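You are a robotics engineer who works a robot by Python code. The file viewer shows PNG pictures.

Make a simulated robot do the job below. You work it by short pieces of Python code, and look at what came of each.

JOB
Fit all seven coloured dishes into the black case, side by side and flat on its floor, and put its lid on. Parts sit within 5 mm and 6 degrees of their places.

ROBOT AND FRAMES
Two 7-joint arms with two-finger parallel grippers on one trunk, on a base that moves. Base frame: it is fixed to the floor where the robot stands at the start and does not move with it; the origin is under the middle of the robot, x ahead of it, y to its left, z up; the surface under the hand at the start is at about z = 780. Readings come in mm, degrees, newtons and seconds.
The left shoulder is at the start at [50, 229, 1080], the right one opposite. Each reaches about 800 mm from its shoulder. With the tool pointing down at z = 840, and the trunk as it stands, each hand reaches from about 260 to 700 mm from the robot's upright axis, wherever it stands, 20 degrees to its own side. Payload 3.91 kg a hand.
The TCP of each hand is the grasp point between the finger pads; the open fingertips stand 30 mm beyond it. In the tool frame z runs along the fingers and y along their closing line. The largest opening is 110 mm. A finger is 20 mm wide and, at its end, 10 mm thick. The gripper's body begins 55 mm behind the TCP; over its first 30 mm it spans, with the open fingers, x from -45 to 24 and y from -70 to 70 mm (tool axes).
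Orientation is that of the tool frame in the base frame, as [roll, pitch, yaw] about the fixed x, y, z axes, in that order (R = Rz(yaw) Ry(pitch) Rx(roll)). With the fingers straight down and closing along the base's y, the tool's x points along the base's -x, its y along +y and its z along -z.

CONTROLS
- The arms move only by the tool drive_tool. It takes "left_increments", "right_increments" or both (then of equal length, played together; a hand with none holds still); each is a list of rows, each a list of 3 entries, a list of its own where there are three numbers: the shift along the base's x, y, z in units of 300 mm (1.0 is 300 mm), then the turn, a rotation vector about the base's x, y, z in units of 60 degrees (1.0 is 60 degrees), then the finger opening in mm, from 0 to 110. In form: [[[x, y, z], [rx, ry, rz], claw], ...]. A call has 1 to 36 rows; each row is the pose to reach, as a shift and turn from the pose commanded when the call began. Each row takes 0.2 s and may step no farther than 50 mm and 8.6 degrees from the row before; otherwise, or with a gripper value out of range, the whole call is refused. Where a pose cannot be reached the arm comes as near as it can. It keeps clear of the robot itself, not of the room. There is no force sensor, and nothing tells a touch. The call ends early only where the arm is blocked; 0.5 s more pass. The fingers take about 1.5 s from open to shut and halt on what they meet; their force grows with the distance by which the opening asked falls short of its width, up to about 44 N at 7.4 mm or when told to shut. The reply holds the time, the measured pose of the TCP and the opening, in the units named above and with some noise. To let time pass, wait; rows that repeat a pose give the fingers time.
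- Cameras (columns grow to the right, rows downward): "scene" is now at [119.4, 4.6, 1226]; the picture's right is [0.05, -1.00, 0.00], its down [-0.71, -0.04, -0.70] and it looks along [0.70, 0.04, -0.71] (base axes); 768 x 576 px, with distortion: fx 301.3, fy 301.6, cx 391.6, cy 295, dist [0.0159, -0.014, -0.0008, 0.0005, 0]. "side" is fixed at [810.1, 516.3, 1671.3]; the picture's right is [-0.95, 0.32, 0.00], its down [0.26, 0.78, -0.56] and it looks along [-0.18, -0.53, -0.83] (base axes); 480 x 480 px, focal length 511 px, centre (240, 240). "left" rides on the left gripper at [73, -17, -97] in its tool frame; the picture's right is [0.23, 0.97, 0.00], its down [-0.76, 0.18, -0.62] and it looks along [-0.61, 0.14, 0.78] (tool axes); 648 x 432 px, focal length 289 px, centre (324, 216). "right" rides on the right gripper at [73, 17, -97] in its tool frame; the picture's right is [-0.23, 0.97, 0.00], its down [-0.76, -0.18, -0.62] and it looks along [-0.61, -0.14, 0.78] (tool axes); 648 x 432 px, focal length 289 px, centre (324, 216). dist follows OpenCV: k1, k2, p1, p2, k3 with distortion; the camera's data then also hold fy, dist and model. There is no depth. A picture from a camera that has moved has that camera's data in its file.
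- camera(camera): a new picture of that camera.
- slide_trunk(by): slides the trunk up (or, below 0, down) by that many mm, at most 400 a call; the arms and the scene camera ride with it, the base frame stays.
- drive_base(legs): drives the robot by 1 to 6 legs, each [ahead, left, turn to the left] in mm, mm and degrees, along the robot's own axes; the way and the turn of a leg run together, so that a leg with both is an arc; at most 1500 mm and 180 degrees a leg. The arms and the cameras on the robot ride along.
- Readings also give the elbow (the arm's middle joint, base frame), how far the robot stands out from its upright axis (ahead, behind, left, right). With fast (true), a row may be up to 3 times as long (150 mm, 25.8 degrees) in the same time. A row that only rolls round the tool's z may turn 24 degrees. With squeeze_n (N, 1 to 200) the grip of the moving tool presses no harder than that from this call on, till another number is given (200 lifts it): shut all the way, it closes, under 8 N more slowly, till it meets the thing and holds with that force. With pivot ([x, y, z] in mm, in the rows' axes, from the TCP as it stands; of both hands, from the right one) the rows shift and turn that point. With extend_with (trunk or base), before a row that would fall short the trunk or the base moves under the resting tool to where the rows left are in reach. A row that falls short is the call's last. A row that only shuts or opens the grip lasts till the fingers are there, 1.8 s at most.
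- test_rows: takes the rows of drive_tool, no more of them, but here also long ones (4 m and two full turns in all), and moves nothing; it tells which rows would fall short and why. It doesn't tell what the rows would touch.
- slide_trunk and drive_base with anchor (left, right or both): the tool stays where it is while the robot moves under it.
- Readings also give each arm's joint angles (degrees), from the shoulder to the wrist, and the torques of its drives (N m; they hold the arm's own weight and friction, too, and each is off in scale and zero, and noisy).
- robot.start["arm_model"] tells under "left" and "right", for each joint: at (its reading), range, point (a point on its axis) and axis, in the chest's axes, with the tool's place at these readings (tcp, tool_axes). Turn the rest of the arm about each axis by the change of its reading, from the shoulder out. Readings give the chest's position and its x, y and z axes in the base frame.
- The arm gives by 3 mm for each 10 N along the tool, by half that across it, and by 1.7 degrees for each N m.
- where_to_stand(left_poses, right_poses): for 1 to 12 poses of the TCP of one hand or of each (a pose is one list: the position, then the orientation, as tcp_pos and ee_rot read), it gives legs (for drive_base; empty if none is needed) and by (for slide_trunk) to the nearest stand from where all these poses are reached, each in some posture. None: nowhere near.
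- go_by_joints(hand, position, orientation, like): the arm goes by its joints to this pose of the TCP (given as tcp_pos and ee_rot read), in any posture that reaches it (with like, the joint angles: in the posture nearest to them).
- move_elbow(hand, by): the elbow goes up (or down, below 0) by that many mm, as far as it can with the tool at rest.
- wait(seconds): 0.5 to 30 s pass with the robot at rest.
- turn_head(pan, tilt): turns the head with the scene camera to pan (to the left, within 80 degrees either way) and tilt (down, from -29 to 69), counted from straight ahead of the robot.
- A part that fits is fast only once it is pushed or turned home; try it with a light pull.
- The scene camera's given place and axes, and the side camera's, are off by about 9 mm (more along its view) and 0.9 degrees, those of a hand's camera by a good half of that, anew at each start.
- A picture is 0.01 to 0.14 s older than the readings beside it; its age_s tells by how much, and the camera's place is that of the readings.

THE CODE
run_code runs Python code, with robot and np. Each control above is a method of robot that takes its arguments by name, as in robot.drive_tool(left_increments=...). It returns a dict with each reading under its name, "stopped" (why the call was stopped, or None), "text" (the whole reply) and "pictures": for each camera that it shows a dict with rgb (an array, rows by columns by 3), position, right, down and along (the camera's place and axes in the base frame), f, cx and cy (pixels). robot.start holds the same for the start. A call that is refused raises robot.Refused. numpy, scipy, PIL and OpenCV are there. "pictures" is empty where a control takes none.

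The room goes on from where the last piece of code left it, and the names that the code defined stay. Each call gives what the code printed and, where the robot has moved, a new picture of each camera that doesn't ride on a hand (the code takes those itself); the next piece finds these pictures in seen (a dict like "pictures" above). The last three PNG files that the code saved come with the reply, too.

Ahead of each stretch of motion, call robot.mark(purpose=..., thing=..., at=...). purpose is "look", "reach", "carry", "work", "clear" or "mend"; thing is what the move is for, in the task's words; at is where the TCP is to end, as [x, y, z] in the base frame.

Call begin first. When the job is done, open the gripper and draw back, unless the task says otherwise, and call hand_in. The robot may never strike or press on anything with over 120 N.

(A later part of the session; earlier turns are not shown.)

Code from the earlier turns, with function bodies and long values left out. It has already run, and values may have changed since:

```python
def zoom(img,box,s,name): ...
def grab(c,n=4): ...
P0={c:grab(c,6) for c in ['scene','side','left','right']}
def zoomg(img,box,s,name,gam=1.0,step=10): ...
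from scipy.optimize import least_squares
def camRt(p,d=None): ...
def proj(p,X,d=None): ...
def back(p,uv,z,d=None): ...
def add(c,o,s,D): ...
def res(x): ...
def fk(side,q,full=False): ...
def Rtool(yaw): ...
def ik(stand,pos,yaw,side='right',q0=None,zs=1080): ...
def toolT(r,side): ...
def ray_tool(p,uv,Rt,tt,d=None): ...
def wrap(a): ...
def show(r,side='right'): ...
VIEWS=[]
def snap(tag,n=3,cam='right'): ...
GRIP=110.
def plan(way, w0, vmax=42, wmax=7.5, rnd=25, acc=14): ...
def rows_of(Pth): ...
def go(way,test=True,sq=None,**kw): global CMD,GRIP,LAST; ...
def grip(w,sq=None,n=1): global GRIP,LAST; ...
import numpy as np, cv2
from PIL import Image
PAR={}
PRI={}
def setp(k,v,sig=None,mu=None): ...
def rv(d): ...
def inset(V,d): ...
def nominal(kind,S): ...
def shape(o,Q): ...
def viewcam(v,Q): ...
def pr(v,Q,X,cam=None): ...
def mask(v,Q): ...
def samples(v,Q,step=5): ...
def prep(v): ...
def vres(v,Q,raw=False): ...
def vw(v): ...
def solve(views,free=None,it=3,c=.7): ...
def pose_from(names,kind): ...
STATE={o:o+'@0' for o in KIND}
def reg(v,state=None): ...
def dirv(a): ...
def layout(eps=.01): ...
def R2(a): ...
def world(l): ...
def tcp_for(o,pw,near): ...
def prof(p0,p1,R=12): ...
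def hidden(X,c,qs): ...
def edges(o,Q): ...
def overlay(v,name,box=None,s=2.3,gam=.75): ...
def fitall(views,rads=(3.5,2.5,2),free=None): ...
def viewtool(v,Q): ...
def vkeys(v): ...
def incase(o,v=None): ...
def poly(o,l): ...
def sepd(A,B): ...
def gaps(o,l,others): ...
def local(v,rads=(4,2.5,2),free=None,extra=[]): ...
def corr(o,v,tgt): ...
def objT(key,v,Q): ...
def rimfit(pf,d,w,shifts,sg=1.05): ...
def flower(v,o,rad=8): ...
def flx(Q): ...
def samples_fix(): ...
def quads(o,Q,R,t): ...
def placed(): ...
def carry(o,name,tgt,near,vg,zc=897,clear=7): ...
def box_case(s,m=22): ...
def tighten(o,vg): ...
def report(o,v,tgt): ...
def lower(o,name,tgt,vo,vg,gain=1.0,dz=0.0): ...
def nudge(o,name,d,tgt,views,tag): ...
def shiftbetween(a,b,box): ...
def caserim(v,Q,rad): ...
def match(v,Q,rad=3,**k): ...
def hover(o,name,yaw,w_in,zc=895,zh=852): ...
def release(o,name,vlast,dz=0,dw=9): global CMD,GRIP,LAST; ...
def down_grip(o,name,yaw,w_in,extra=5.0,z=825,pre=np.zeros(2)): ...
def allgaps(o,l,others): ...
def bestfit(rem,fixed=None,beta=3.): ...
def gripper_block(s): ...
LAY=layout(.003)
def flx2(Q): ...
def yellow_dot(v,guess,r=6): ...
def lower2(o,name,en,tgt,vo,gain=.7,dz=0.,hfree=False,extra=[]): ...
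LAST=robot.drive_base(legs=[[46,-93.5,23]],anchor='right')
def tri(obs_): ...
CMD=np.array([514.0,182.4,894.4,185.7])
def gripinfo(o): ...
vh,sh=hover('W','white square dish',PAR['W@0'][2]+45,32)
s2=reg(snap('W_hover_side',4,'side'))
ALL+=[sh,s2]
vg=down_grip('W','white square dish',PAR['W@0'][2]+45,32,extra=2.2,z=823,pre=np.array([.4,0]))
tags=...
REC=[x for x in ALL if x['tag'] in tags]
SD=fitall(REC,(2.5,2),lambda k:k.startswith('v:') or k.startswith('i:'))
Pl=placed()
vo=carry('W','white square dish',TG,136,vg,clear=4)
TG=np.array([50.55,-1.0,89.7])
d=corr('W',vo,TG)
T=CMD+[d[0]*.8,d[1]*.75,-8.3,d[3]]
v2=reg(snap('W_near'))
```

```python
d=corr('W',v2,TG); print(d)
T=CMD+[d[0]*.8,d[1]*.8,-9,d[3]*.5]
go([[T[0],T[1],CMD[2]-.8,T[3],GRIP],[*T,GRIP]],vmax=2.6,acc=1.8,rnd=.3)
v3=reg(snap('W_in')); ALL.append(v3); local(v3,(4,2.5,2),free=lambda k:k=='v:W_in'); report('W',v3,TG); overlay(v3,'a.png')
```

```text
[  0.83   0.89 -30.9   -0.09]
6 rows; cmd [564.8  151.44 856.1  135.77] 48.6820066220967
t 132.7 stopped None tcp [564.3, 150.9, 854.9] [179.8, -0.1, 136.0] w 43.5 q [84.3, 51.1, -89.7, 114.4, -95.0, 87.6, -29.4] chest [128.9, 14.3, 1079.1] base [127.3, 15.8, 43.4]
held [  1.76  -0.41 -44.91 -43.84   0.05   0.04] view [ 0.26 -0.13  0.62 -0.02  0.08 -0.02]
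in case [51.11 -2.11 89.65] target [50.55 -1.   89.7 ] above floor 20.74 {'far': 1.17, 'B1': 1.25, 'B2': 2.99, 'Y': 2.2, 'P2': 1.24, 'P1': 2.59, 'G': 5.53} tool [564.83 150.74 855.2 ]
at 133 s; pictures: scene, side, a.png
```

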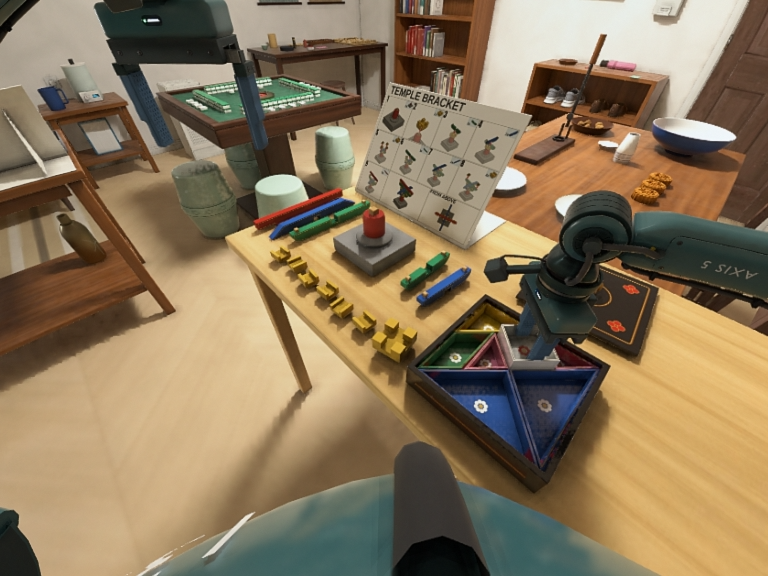

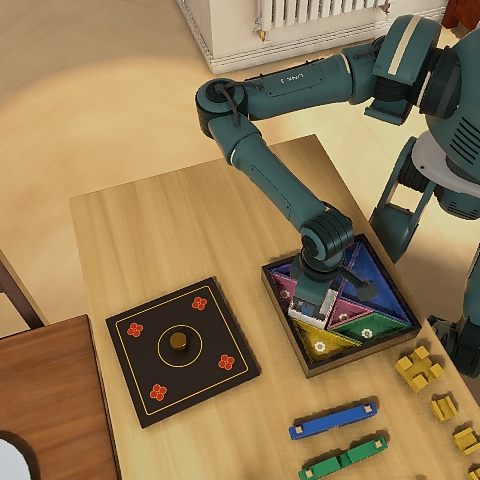

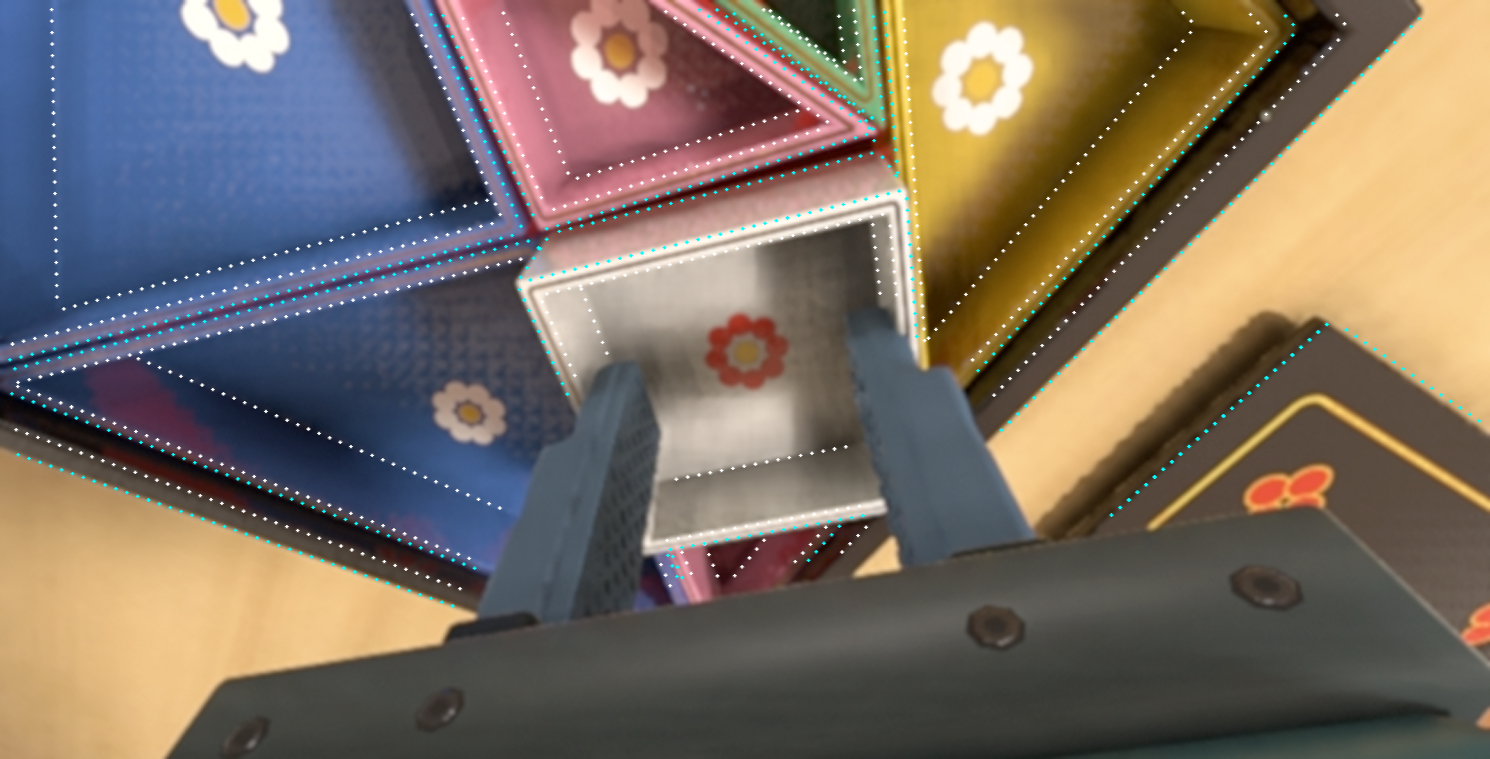

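```python
d=corr('W',v3,TG); print(d)
T=CMD+[d[0]*.6,d[1]*.6,d[2]-.6,0]
go([[*T,GRIP]],vmax=7,acc=3.5,rnd=0)
vl=reg(snap('W_low')); ALL.append(vl); local(vl,(4,2.5,2),free=lambda k:k=='v:W_low'); report('W',vl,TG); overlay(vl,'a.png')
# the lid's knob, from the pictures taken so far
def knobview(v,name,s,m=26):
    R,t=objT('Lid@0',v,PAR); c=pr(v,PAR,(t+[0,0,25])[None])[0]; x0,y0=int(c[0]-m),int(c[1]-m)
    im=(255*(v['rgb'][y0:y0+2*m,x0:x0+2*m]/255.)**.6).astype(np.uint8); im=np.ascontiguousarray(cv2.resize(im,None,fx=s,fy=s,interpolation=cv2.INTER_CUBIC))
    an=np.linspace(0,2*np.pi,28,endpoint=False)
    for r_,z,col in KN:
        for p in pr(v,PAR,t+np.c_[r_*np.cos(an),r_*np.sin(an),0*an+z]): cv2.circle(im,tuple(((p-[x0,y0])*s).astype(int).tolist()),2,col,-1)
    return im
KN=[(9,12,(0,255,255)),(15,30,(0,255,0)),(15,40,(255,255,255))]
Image.fromarray(np.vstack([np.hstack([knobview(x,'',12) for x in (sh,s2)]),np.hstack([knobview(x,'',12) for x in (P0['left'],VIEWS[0])])])).save('b.png')
```

```text
[ -0.59   1.1  -20.74   0.05]
6 rows; cmd [564.45 152.1  834.76 135.77] 48.6820066220967
t 134.0 stopped None tcp [562.7, 153.1, 835.2] [179.8, 0.0, 136.0] w 43.5 q [82.1, 50.4, -90.9, 113.7, -97.4, 85.6, -29.2] chest [128.8, 14.4, 1079.2] base [127.3, 15.8, 43.4]
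held [  1.76  -0.41 -44.91 -43.84   0.05   0.04] view [ 0.36 -0.66  0.57 -0.01  0.07  0.07]
in case [49.7   0.06 89.74] target [50.55 -1.   89.7 ] above floor 0.43 {'far': 2.57, 'B1': 1.72, 'B2': 3.34, 'Y': 1.62, 'P2': 3.84, 'P1': 0.11, 'G': 2.93} tool [563.37 152.87 834.89]
at 134 s; pictures: scene, side, a.png, b.png
```

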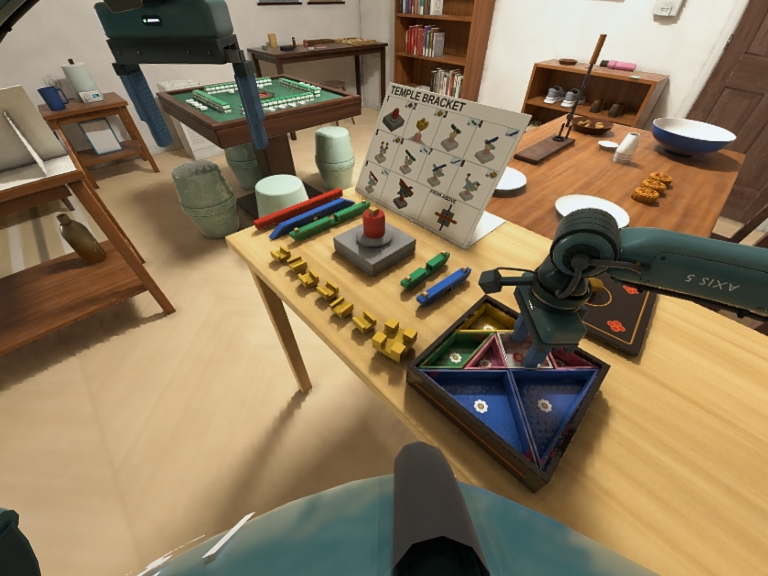

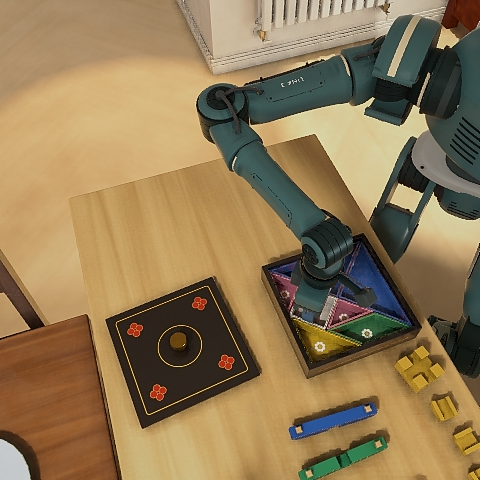

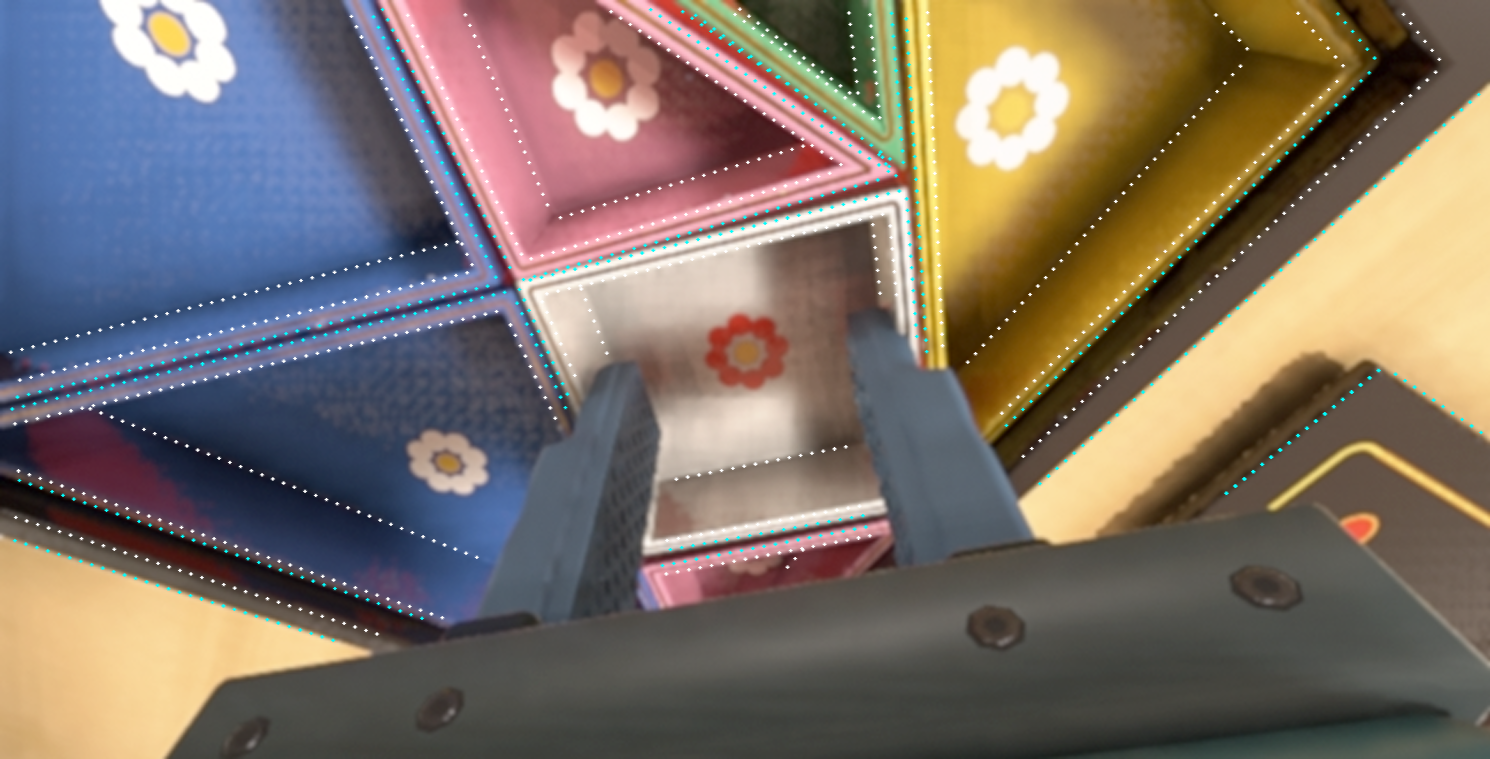

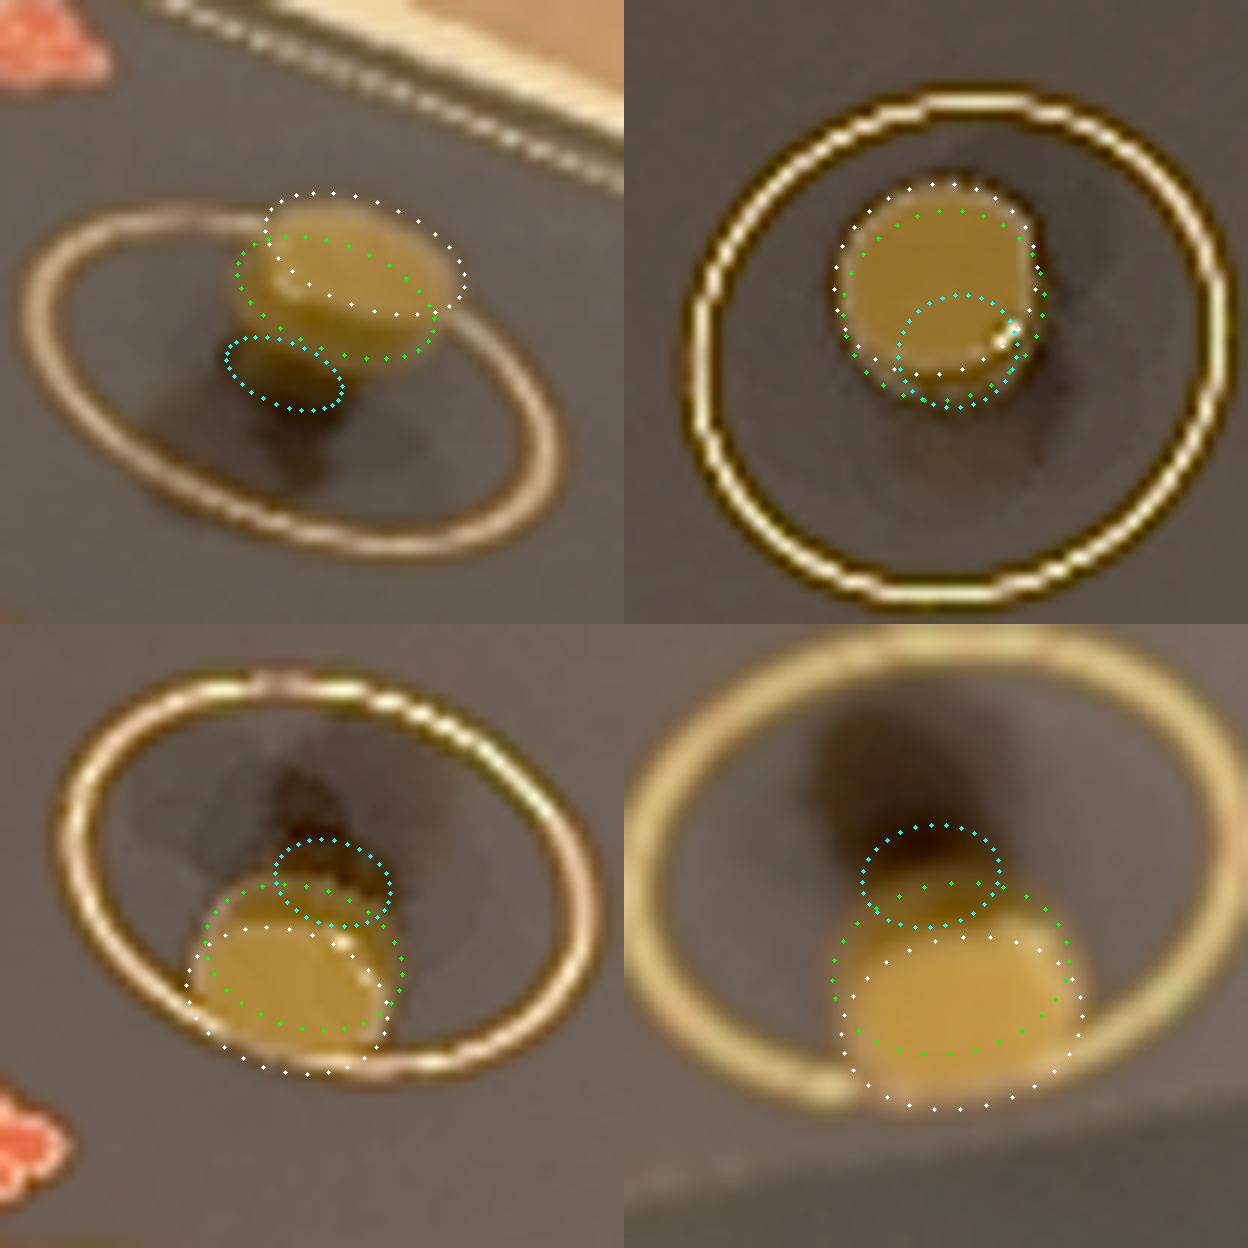

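```python
vr=release('W','white square dish',vl,dz=-.4)
p=PAR['Lid@0']; yaw=p[2]+135; g=p[:2]-1.5*dirv(yaw); u=(g-CMD[:2])/np.linalg.norm(g-CMD[:2])
robot.mark(purpose='reach',thing='lid',at=[float(g[0]),float(g[1]),825.])
go([[CMD[0],CMD[1],868,CMD[3],GRIP],[*(CMD[:2]+u*35),892,CMD[3],GRIP],[*(g-u*20),890,yaw,48],[*g,860,yaw,48]],rnd=14,acc=12)
vh=reg(snap('Lid_hover')); ALL.append(vh)
sF=reg(snap('full_scene',5,'scene')); sF['block']=gripper_block(sF); sG=reg(snap('full_side',5,'side')); sG['block']=gripper_block(sG); ALL+=[sF,sG]
for o in LAY: PRI['i:'+o]=(PAR['i:'+o].copy(),np.array([1.5,1.5,1.5]))
SD=fitall([vr,sF,sG],(3,2,2),lambda k:k.startswith('v:') or k.startswith('i:'))
L0=layout(0); L0['W'][2]=90; Pl=placed()
for o in Pl: print(o,'off its place by',(Pl[o][:2]-L0[o][:2]).round(1),round(wrap(Pl[o][2]-L0[o][2]),1),gaps(o,Pl[o],{k:m for k,m in Pl.items() if k!=o}))
local(vh,(4,3,2),free=lambda k:k=='v:Lid_hover'); print(PAR['v:Lid_hover'],viewtool(vh,PAR)[1]-CMD[:3])
overlay(vh,'a.png'); zoomg(sF['rgb'],box_case(sF,8),5,'b.png',.75,20); zoomg(sG['rgb'],box_case(sG,8),6,'c.png',.75,20)
```

```text
t 134.7 stopped None tcp [562.6, 153.2, 835.0] [179.9, 0.0, 136.0] w 33.7 q [82.1, 50.3, -90.9, 113.6, -97.4, 85.7, -29.1] chest [128.8, 14.3, 1079.1] base [127.3, 15.8, 43.4]
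11 rows; cmd [816.45 134.99 860.   140.79] 48.0
t 137.4 stopped None tcp [815.5, 133.8, 859.8] [179.8, -0.2, 140.9] w 47.2 q [85.7, 44.0, -87.6, 56.9, -92.0, 87.6, -84.8] chest [128.8, 14.3, 1078.7] base [127.3, 15.8, 43.4]
B1 off its place by [0.2 0. ] -0.4 {'far': 3.46, 'near': 3.31, 'right': 1.06, 'B2': 1.8, 'P2': 0.37, 'P1': 2.06, 'W': 1.96}
B2 off its place by [ 0.1 -0.6] -0.5 {'near': 1.07, 'left': 3.75, 'right': 3.02, 'B1': 1.8, 'P1': 0.81, 'W': 3.25, 'G': 1.95}
Y off its place by [-0.9  0.6] 0.0 {'far': 2.7, 'left': 1.16, 'P1': 3.33, 'W': 1.8, 'G': 1.58}
P2 off its place by [ 2.3 -4.5] 1.0 {'far': -1.32, 'right': -0.86, 'B1': 0.37, 'W': 6.59}
P1 off its place by [ 0.7 -1.2] 1.7 {'B1': 2.06, 'B2': 0.81, 'Y': 3.33, 'W': -0.55, 'G': 2.1}
W off its place by [-0.4  0.4] -0.4 {'far': 2.63, 'B1': 1.96, 'B2': 3.25, 'Y': 1.8, 'P2': 6.59, 'P1': -0.55, 'G': 3.1}
G off its place by [ 0.6 -0.2] 0.1 {'near': 3.89, 'left': 1.93, 'B2': 1.95, 'Y': 1.58, 'P1': 2.1, 'W': 3.1}
[ 0.89  0.83  1.66  0.03 -0.05  0.04] [-0.22  0.5   1.43]
at 137 s; pictures: scene, side, a.png, b.png, c.png
```

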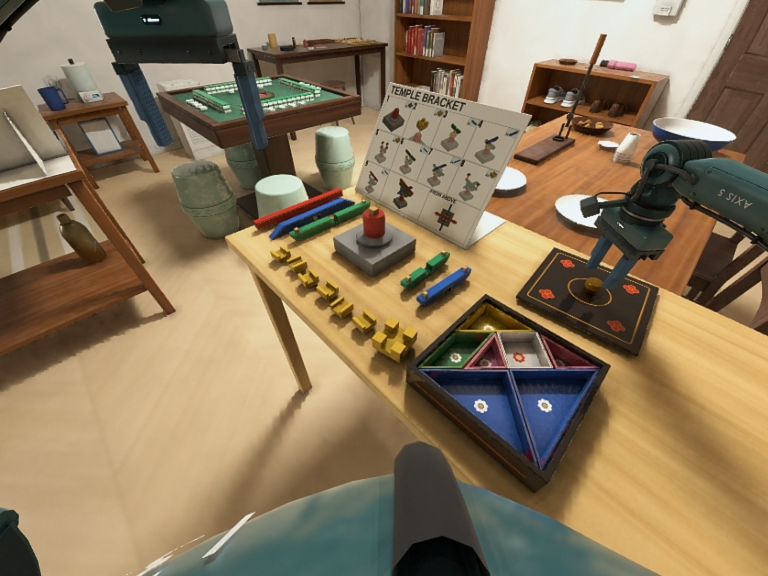

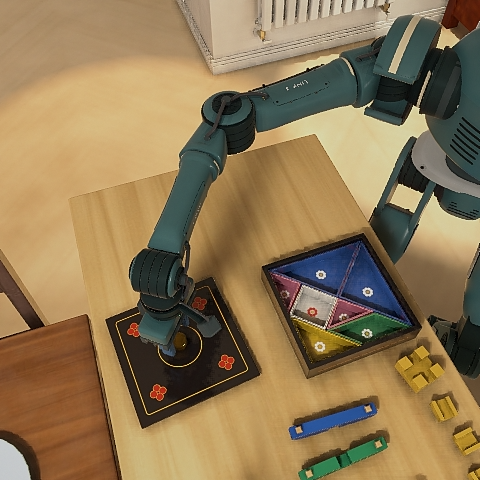

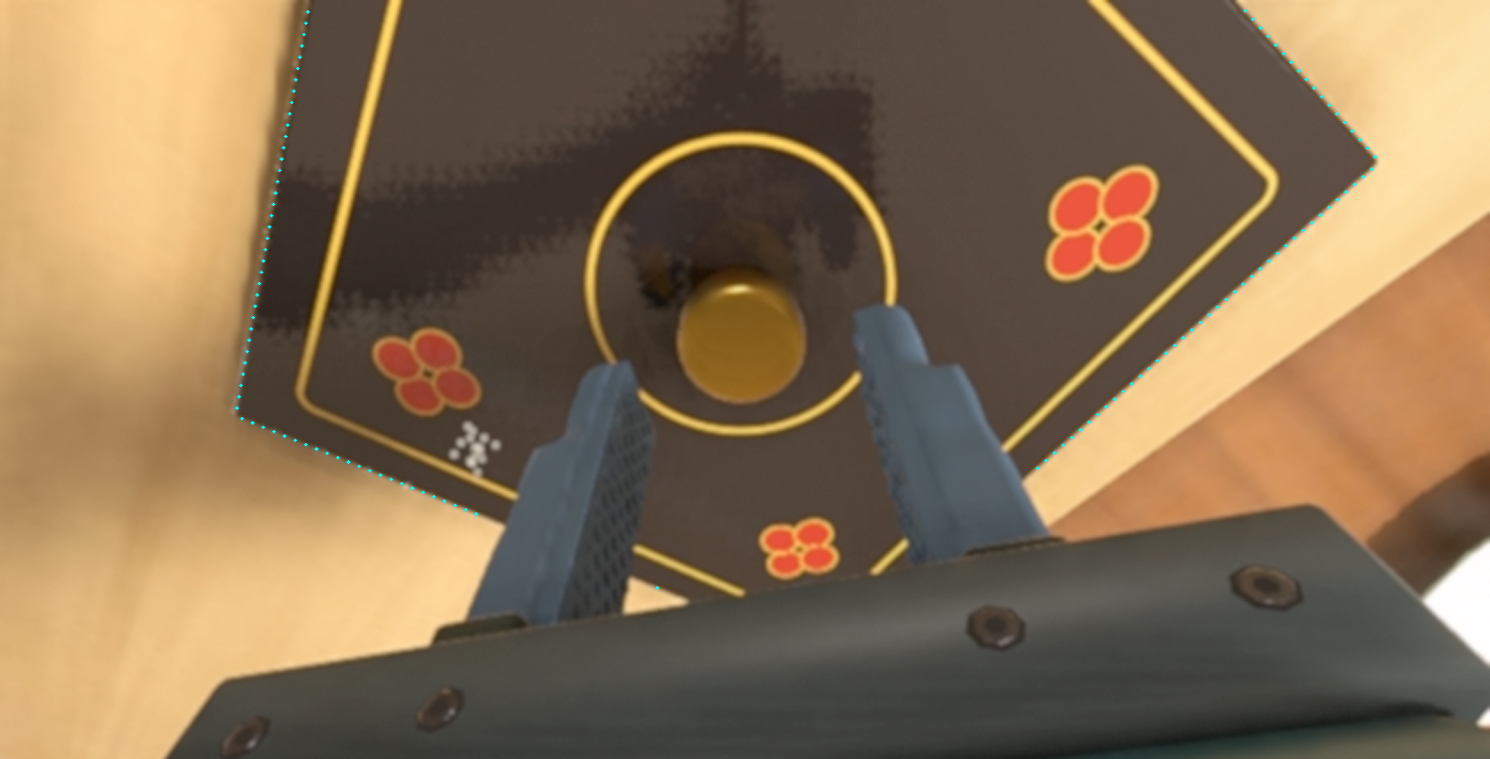

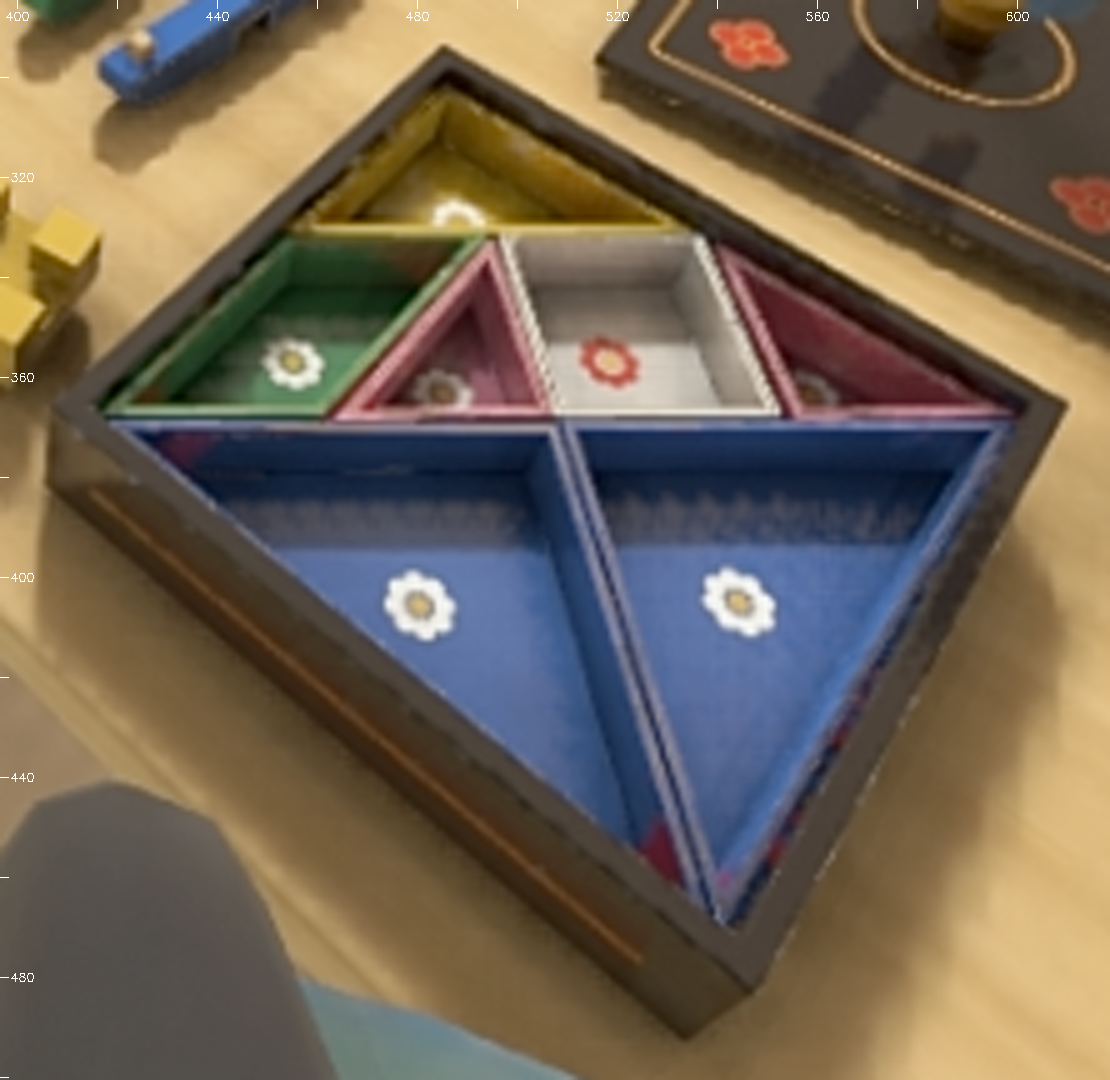

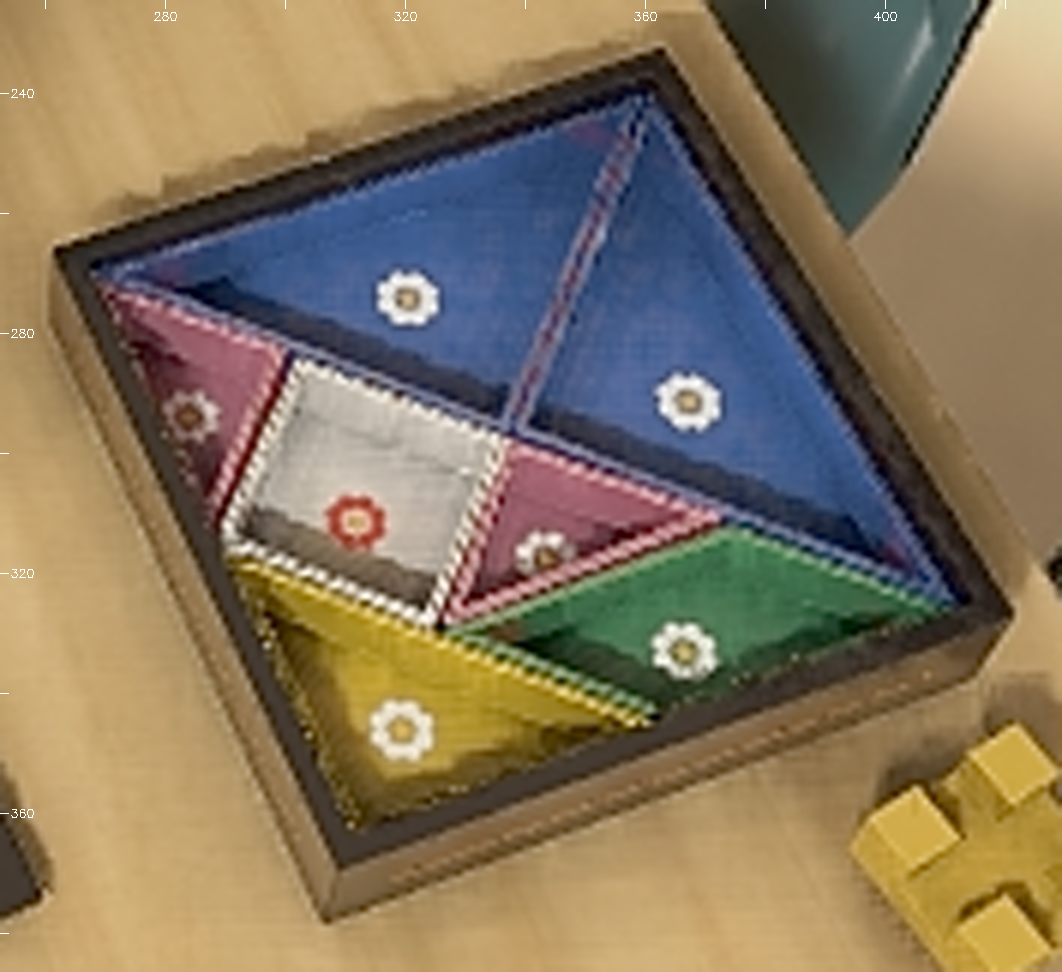

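```python
def backv(v,uv,z):
    s=least_squares(lambda x:pr(v,PAR,np.array([[x[0],x[1],z]]))[0]-uv,[513.,153.]); return s.x
bx=box_case(sG,8); C=PAR['C@0']; zf=PAR['zt'][0]+PAR['case'][3]+PAR['dish'][4]
for o,X in {'B1':(408,298),'B2':(688,402),'P2':(190,417),'W':(356,522),'P1':(545,559),'G':(685,651),'Y':(402,730)}.items():
    w=backv(sG,np.array(X)/6+bx[:2],zf); l=R2(-C[2])@(w-C[:2]); print(o,(l-L0[o][:2]).round(1))
PAR['i:P2'][:]=world(np.array([84.05,-52.3,-179.2]))
for x in (vr,vl): local(x,(2,2),free=lambda k:k=='v:'+x['tag'])
print([(e['nm'],e['i'],e['off'].round(1)) for e in vr['M'] if e['o']=='P2'])
overlay(sF,'a.png',box_case(sF,8),5); overlay(vr,'b.png',(200,150,480,290),5)
```

```text
B1 [ 0.1 -0.9]
B2 [-0.  -1.1]
P2 [ 0.4 -2.7]
W [-0.2 -0.4]
P1 [ 0.6 -1.5]
G [-0.2 -0.7]
Y [-0.8  0.2]
[('rc', 2, array([1. , 1.1, 1.5, 1.8]))]
at 137 s; pictures: a.png, b.png
```

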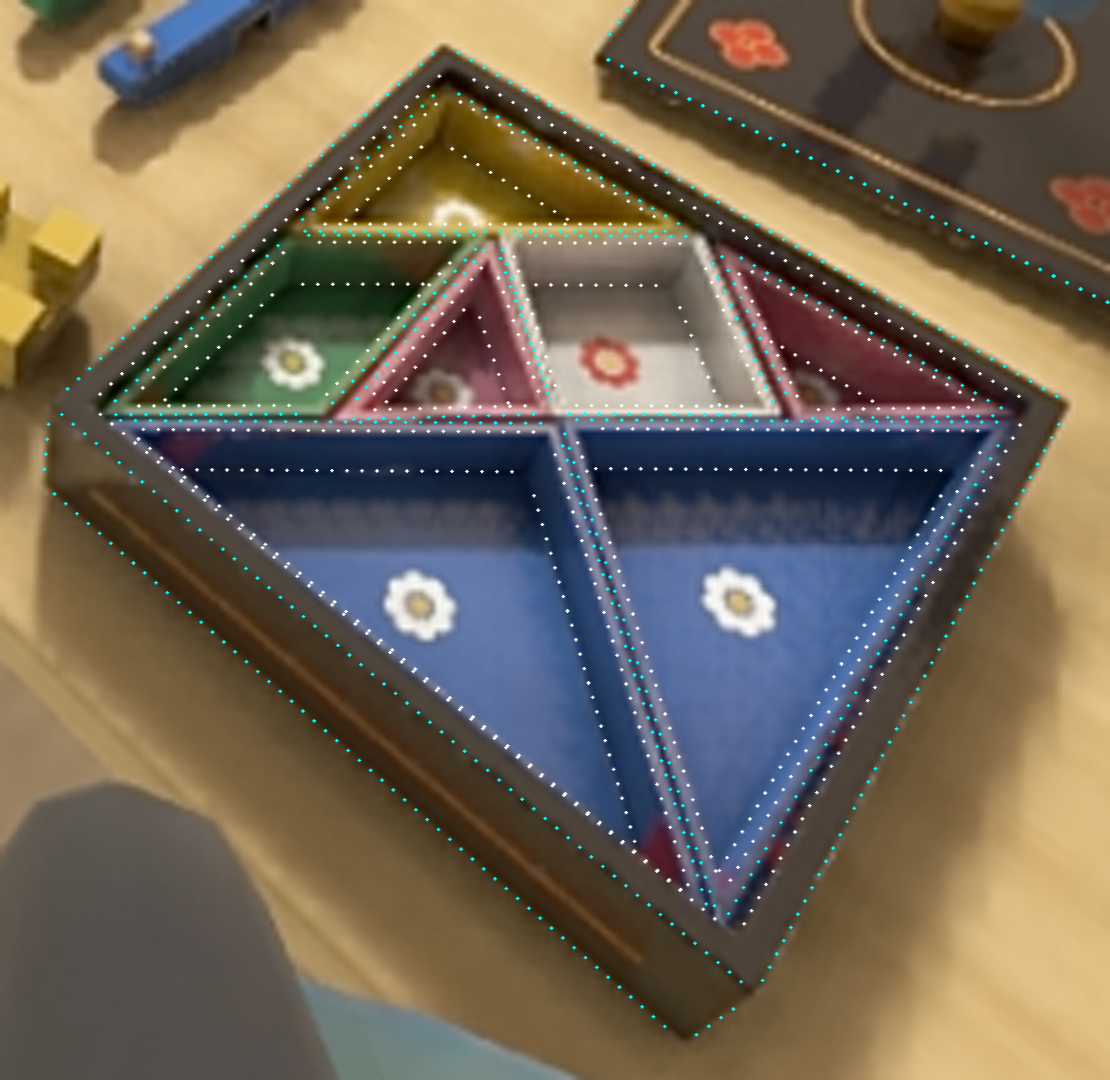

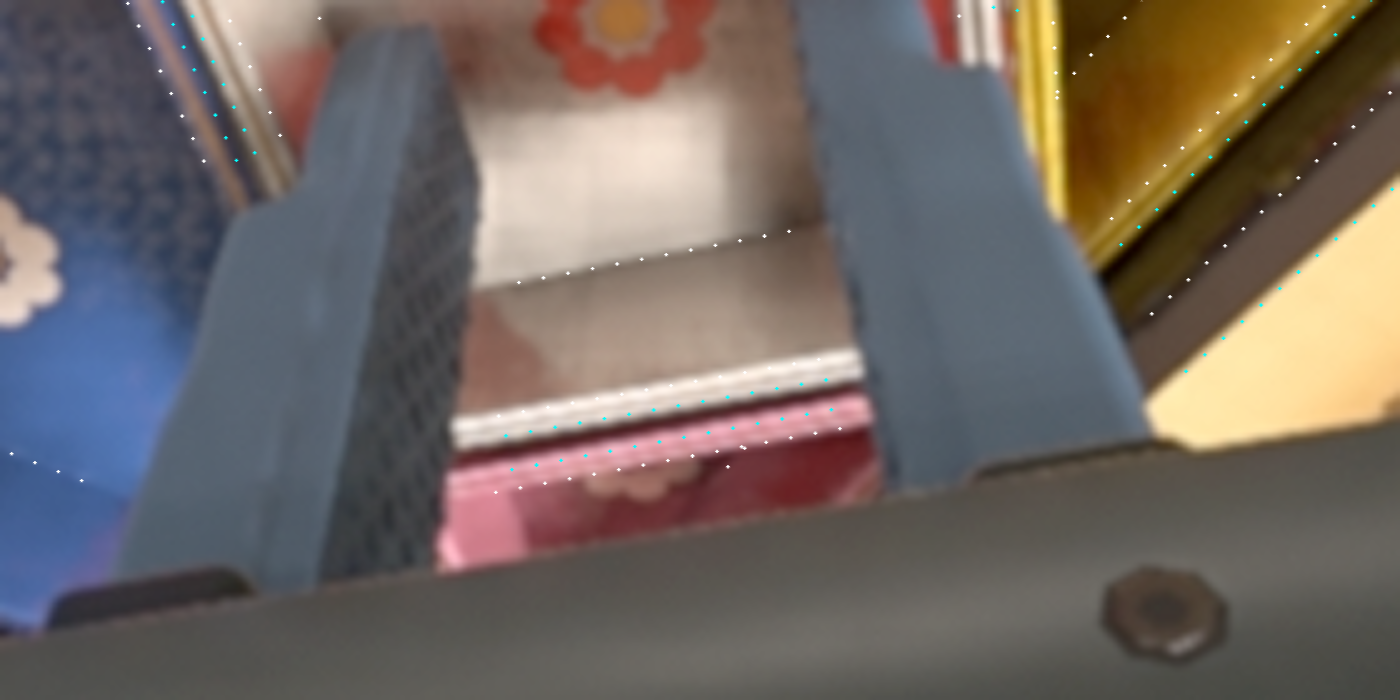

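```python
Rt,tt=viewtool(vh,PAR); p=PAR['Lid@0']; g=p[:2]-1.5*dirv(CMD[3])+(CMD[:2]-tt[:2])*.5
robot.mark(purpose='reach',thing='lid',at=[float(g[0]),float(g[1]),824.5])
go([[g[0],g[1],CMD[2]-6,CMD[3],44],[g[0],g[1],824.5,CMD[3],42]],rnd=4,acc=8)
grip(18)
vg=snap('Lid_grip'); Rt,tt=toolT(LAST,'right'); yw=np.degrees(np.arctan2(Rt[1,0],Rt[0,0]))
setp('h:Lid',np.r_[R2(-yw)@(p[:2]-tt[:2]),wrap(p[2]-yw),PAR['zt'][0]-tt[2]+.8,0,0],[3,3,3,1,.5,.5]); STATE['Lid']='h:Lid'; reg(vg); ALL.append(vg)
setp('lid',[108.9,12,7],[1,1,.01])
def lidfl(sx,sy): return lambda Q: np.array([sx*Q['lid'][0]*0+sx*64.,sy*64.,Q['lid'][1]])
local(vg,(5,3,2),free=lambda k:k=='h:Lid'); print(PAR['h:Lid'])
overlay(vg,'a.png')
```

```text
5 rows; cmd [816.56 134.74 824.5  140.79] 42.0
t 138.9 stopped None tcp [815.8, 135.1, 825.3] [179.9, -0.2, 140.9] w 42.0 q [82.1, 43.0, -88.0, 55.0, -92.5, 83.8, -85.7] chest [128.8, 14.3, 1078.7] base [127.3, 15.8, 43.4]
t 139.7 stopped None tcp [815.7, 135.0, 825.5] [179.9, -0.2, 140.9] w 29.0 q [82.2, 43.1, -88.0, 55.0, -92.5, 83.9, -85.7] chest [128.8, 14.3, 1078.7] base [127.3, 15.8, 43.4]
[   2.04   -0.33 -135.11  -46.95    0.07    0.18]
at 140 s; pictures: scene, side, a.png
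```

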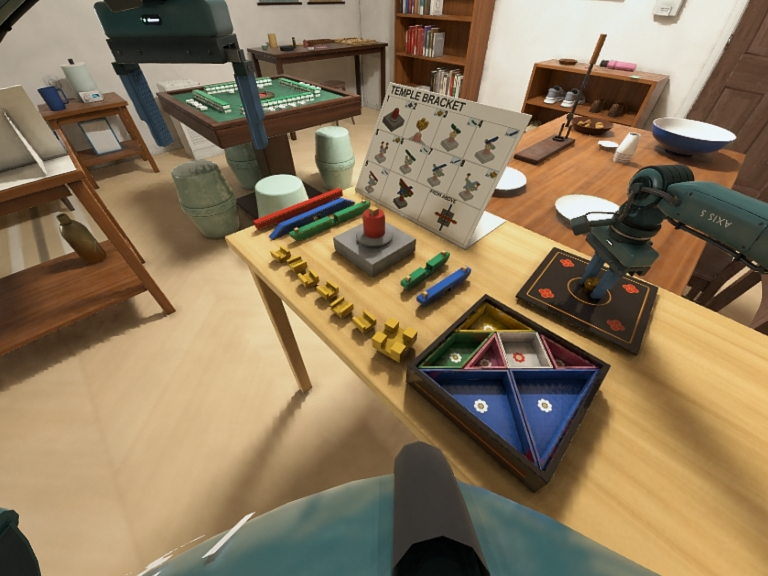

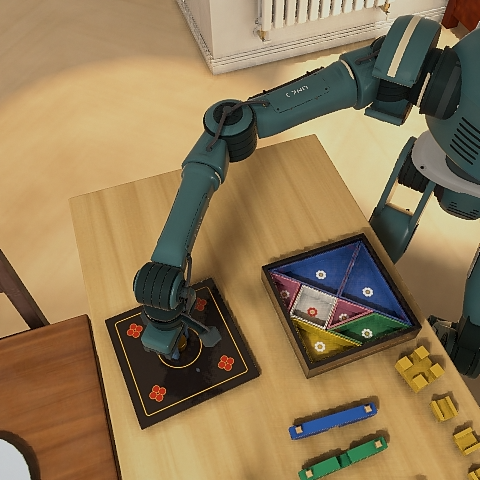

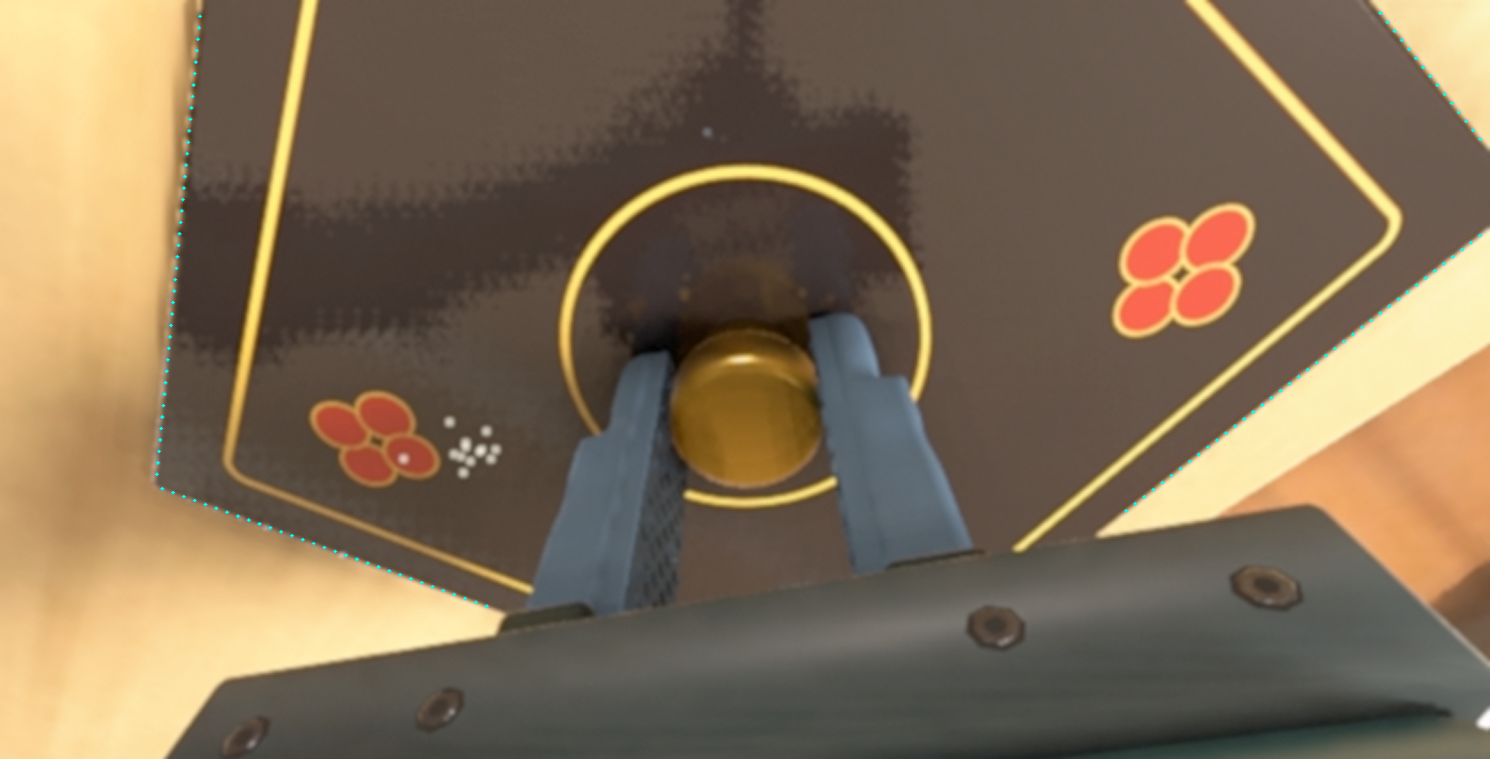

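```python
C=PAR['C@0']; xy,yaw=tcp_for('Lid',C,136); h=PAR['h:Lid']; zr=PAR['zt'][0]+PAR['case'][2]; zh=zr-h[3]+4; print(xy,yaw,zh)
u=(xy-CMD[:2])/np.linalg.norm(xy-CMD[:2])
robot.mark(purpose='carry',thing='lid',at=[float(xy[0]),float(xy[1]),float(zh-10)])
go([[CMD[0],CMD[1],868,CMD[3],GRIP],[*(CMD[:2]+u*30),897,CMD[3],GRIP],[*(xy-u*14),899,yaw,GRIP],[*xy,zh+10,yaw,GRIP],[*xy,zh,yaw,GRIP]],vmax=34,rnd=12,acc=8)
vo=reg(snap('Lid_over')); ALL.append(vo)
def lidviews(tag,v):
    out=[]
    for c in ('scene','side'):
        s=reg(snap(tag+'_'+c,5,c)); s['tv']=v; s['block']=gripper_block(s); s['objs']={'C':'C@0','Lid':STATE['Lid']}; out.append(s)
    v['objs']={'C':'C@0','Lid':STATE['Lid']}
    return out
sa,sb=lidviews('Lid_over',vo)
local(vo,(5,3,2),free=lambda k:k=='h:Lid'); print(PAR['h:Lid'],incase('Lid',vo))
overlay(vo,'a.png'); overlay(sa,'b.png',box_case(sa,16),5); overlay(sb,'c.png',box_case(sb,16),5.5)
```

```text
[513.95 151.57] 136.5678480918709 876.4988120182426
16 rows; cmd [513.95 151.57 876.5  136.57] 18.0
t 143.3 stopped None tcp [513.6, 149.3, 875.7] [179.8, -0.3, 136.8] w 29.0 q [86.5, 48.3, -88.9, 122.3, -92.8, 89.7, -19.7] chest [129.1, 14.4, 1079.3] base [127.3, 15.8, 43.4]
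[   2.2    -0.36 -135.16  -46.84    0.13    0.21] (array([-1.14, -1.39,  0.22]), np.float64(828.2551942826072), np.float64(0.11849637488073998))
at 143 s; pictures: scene, side, a.png, b.png, c.png
```

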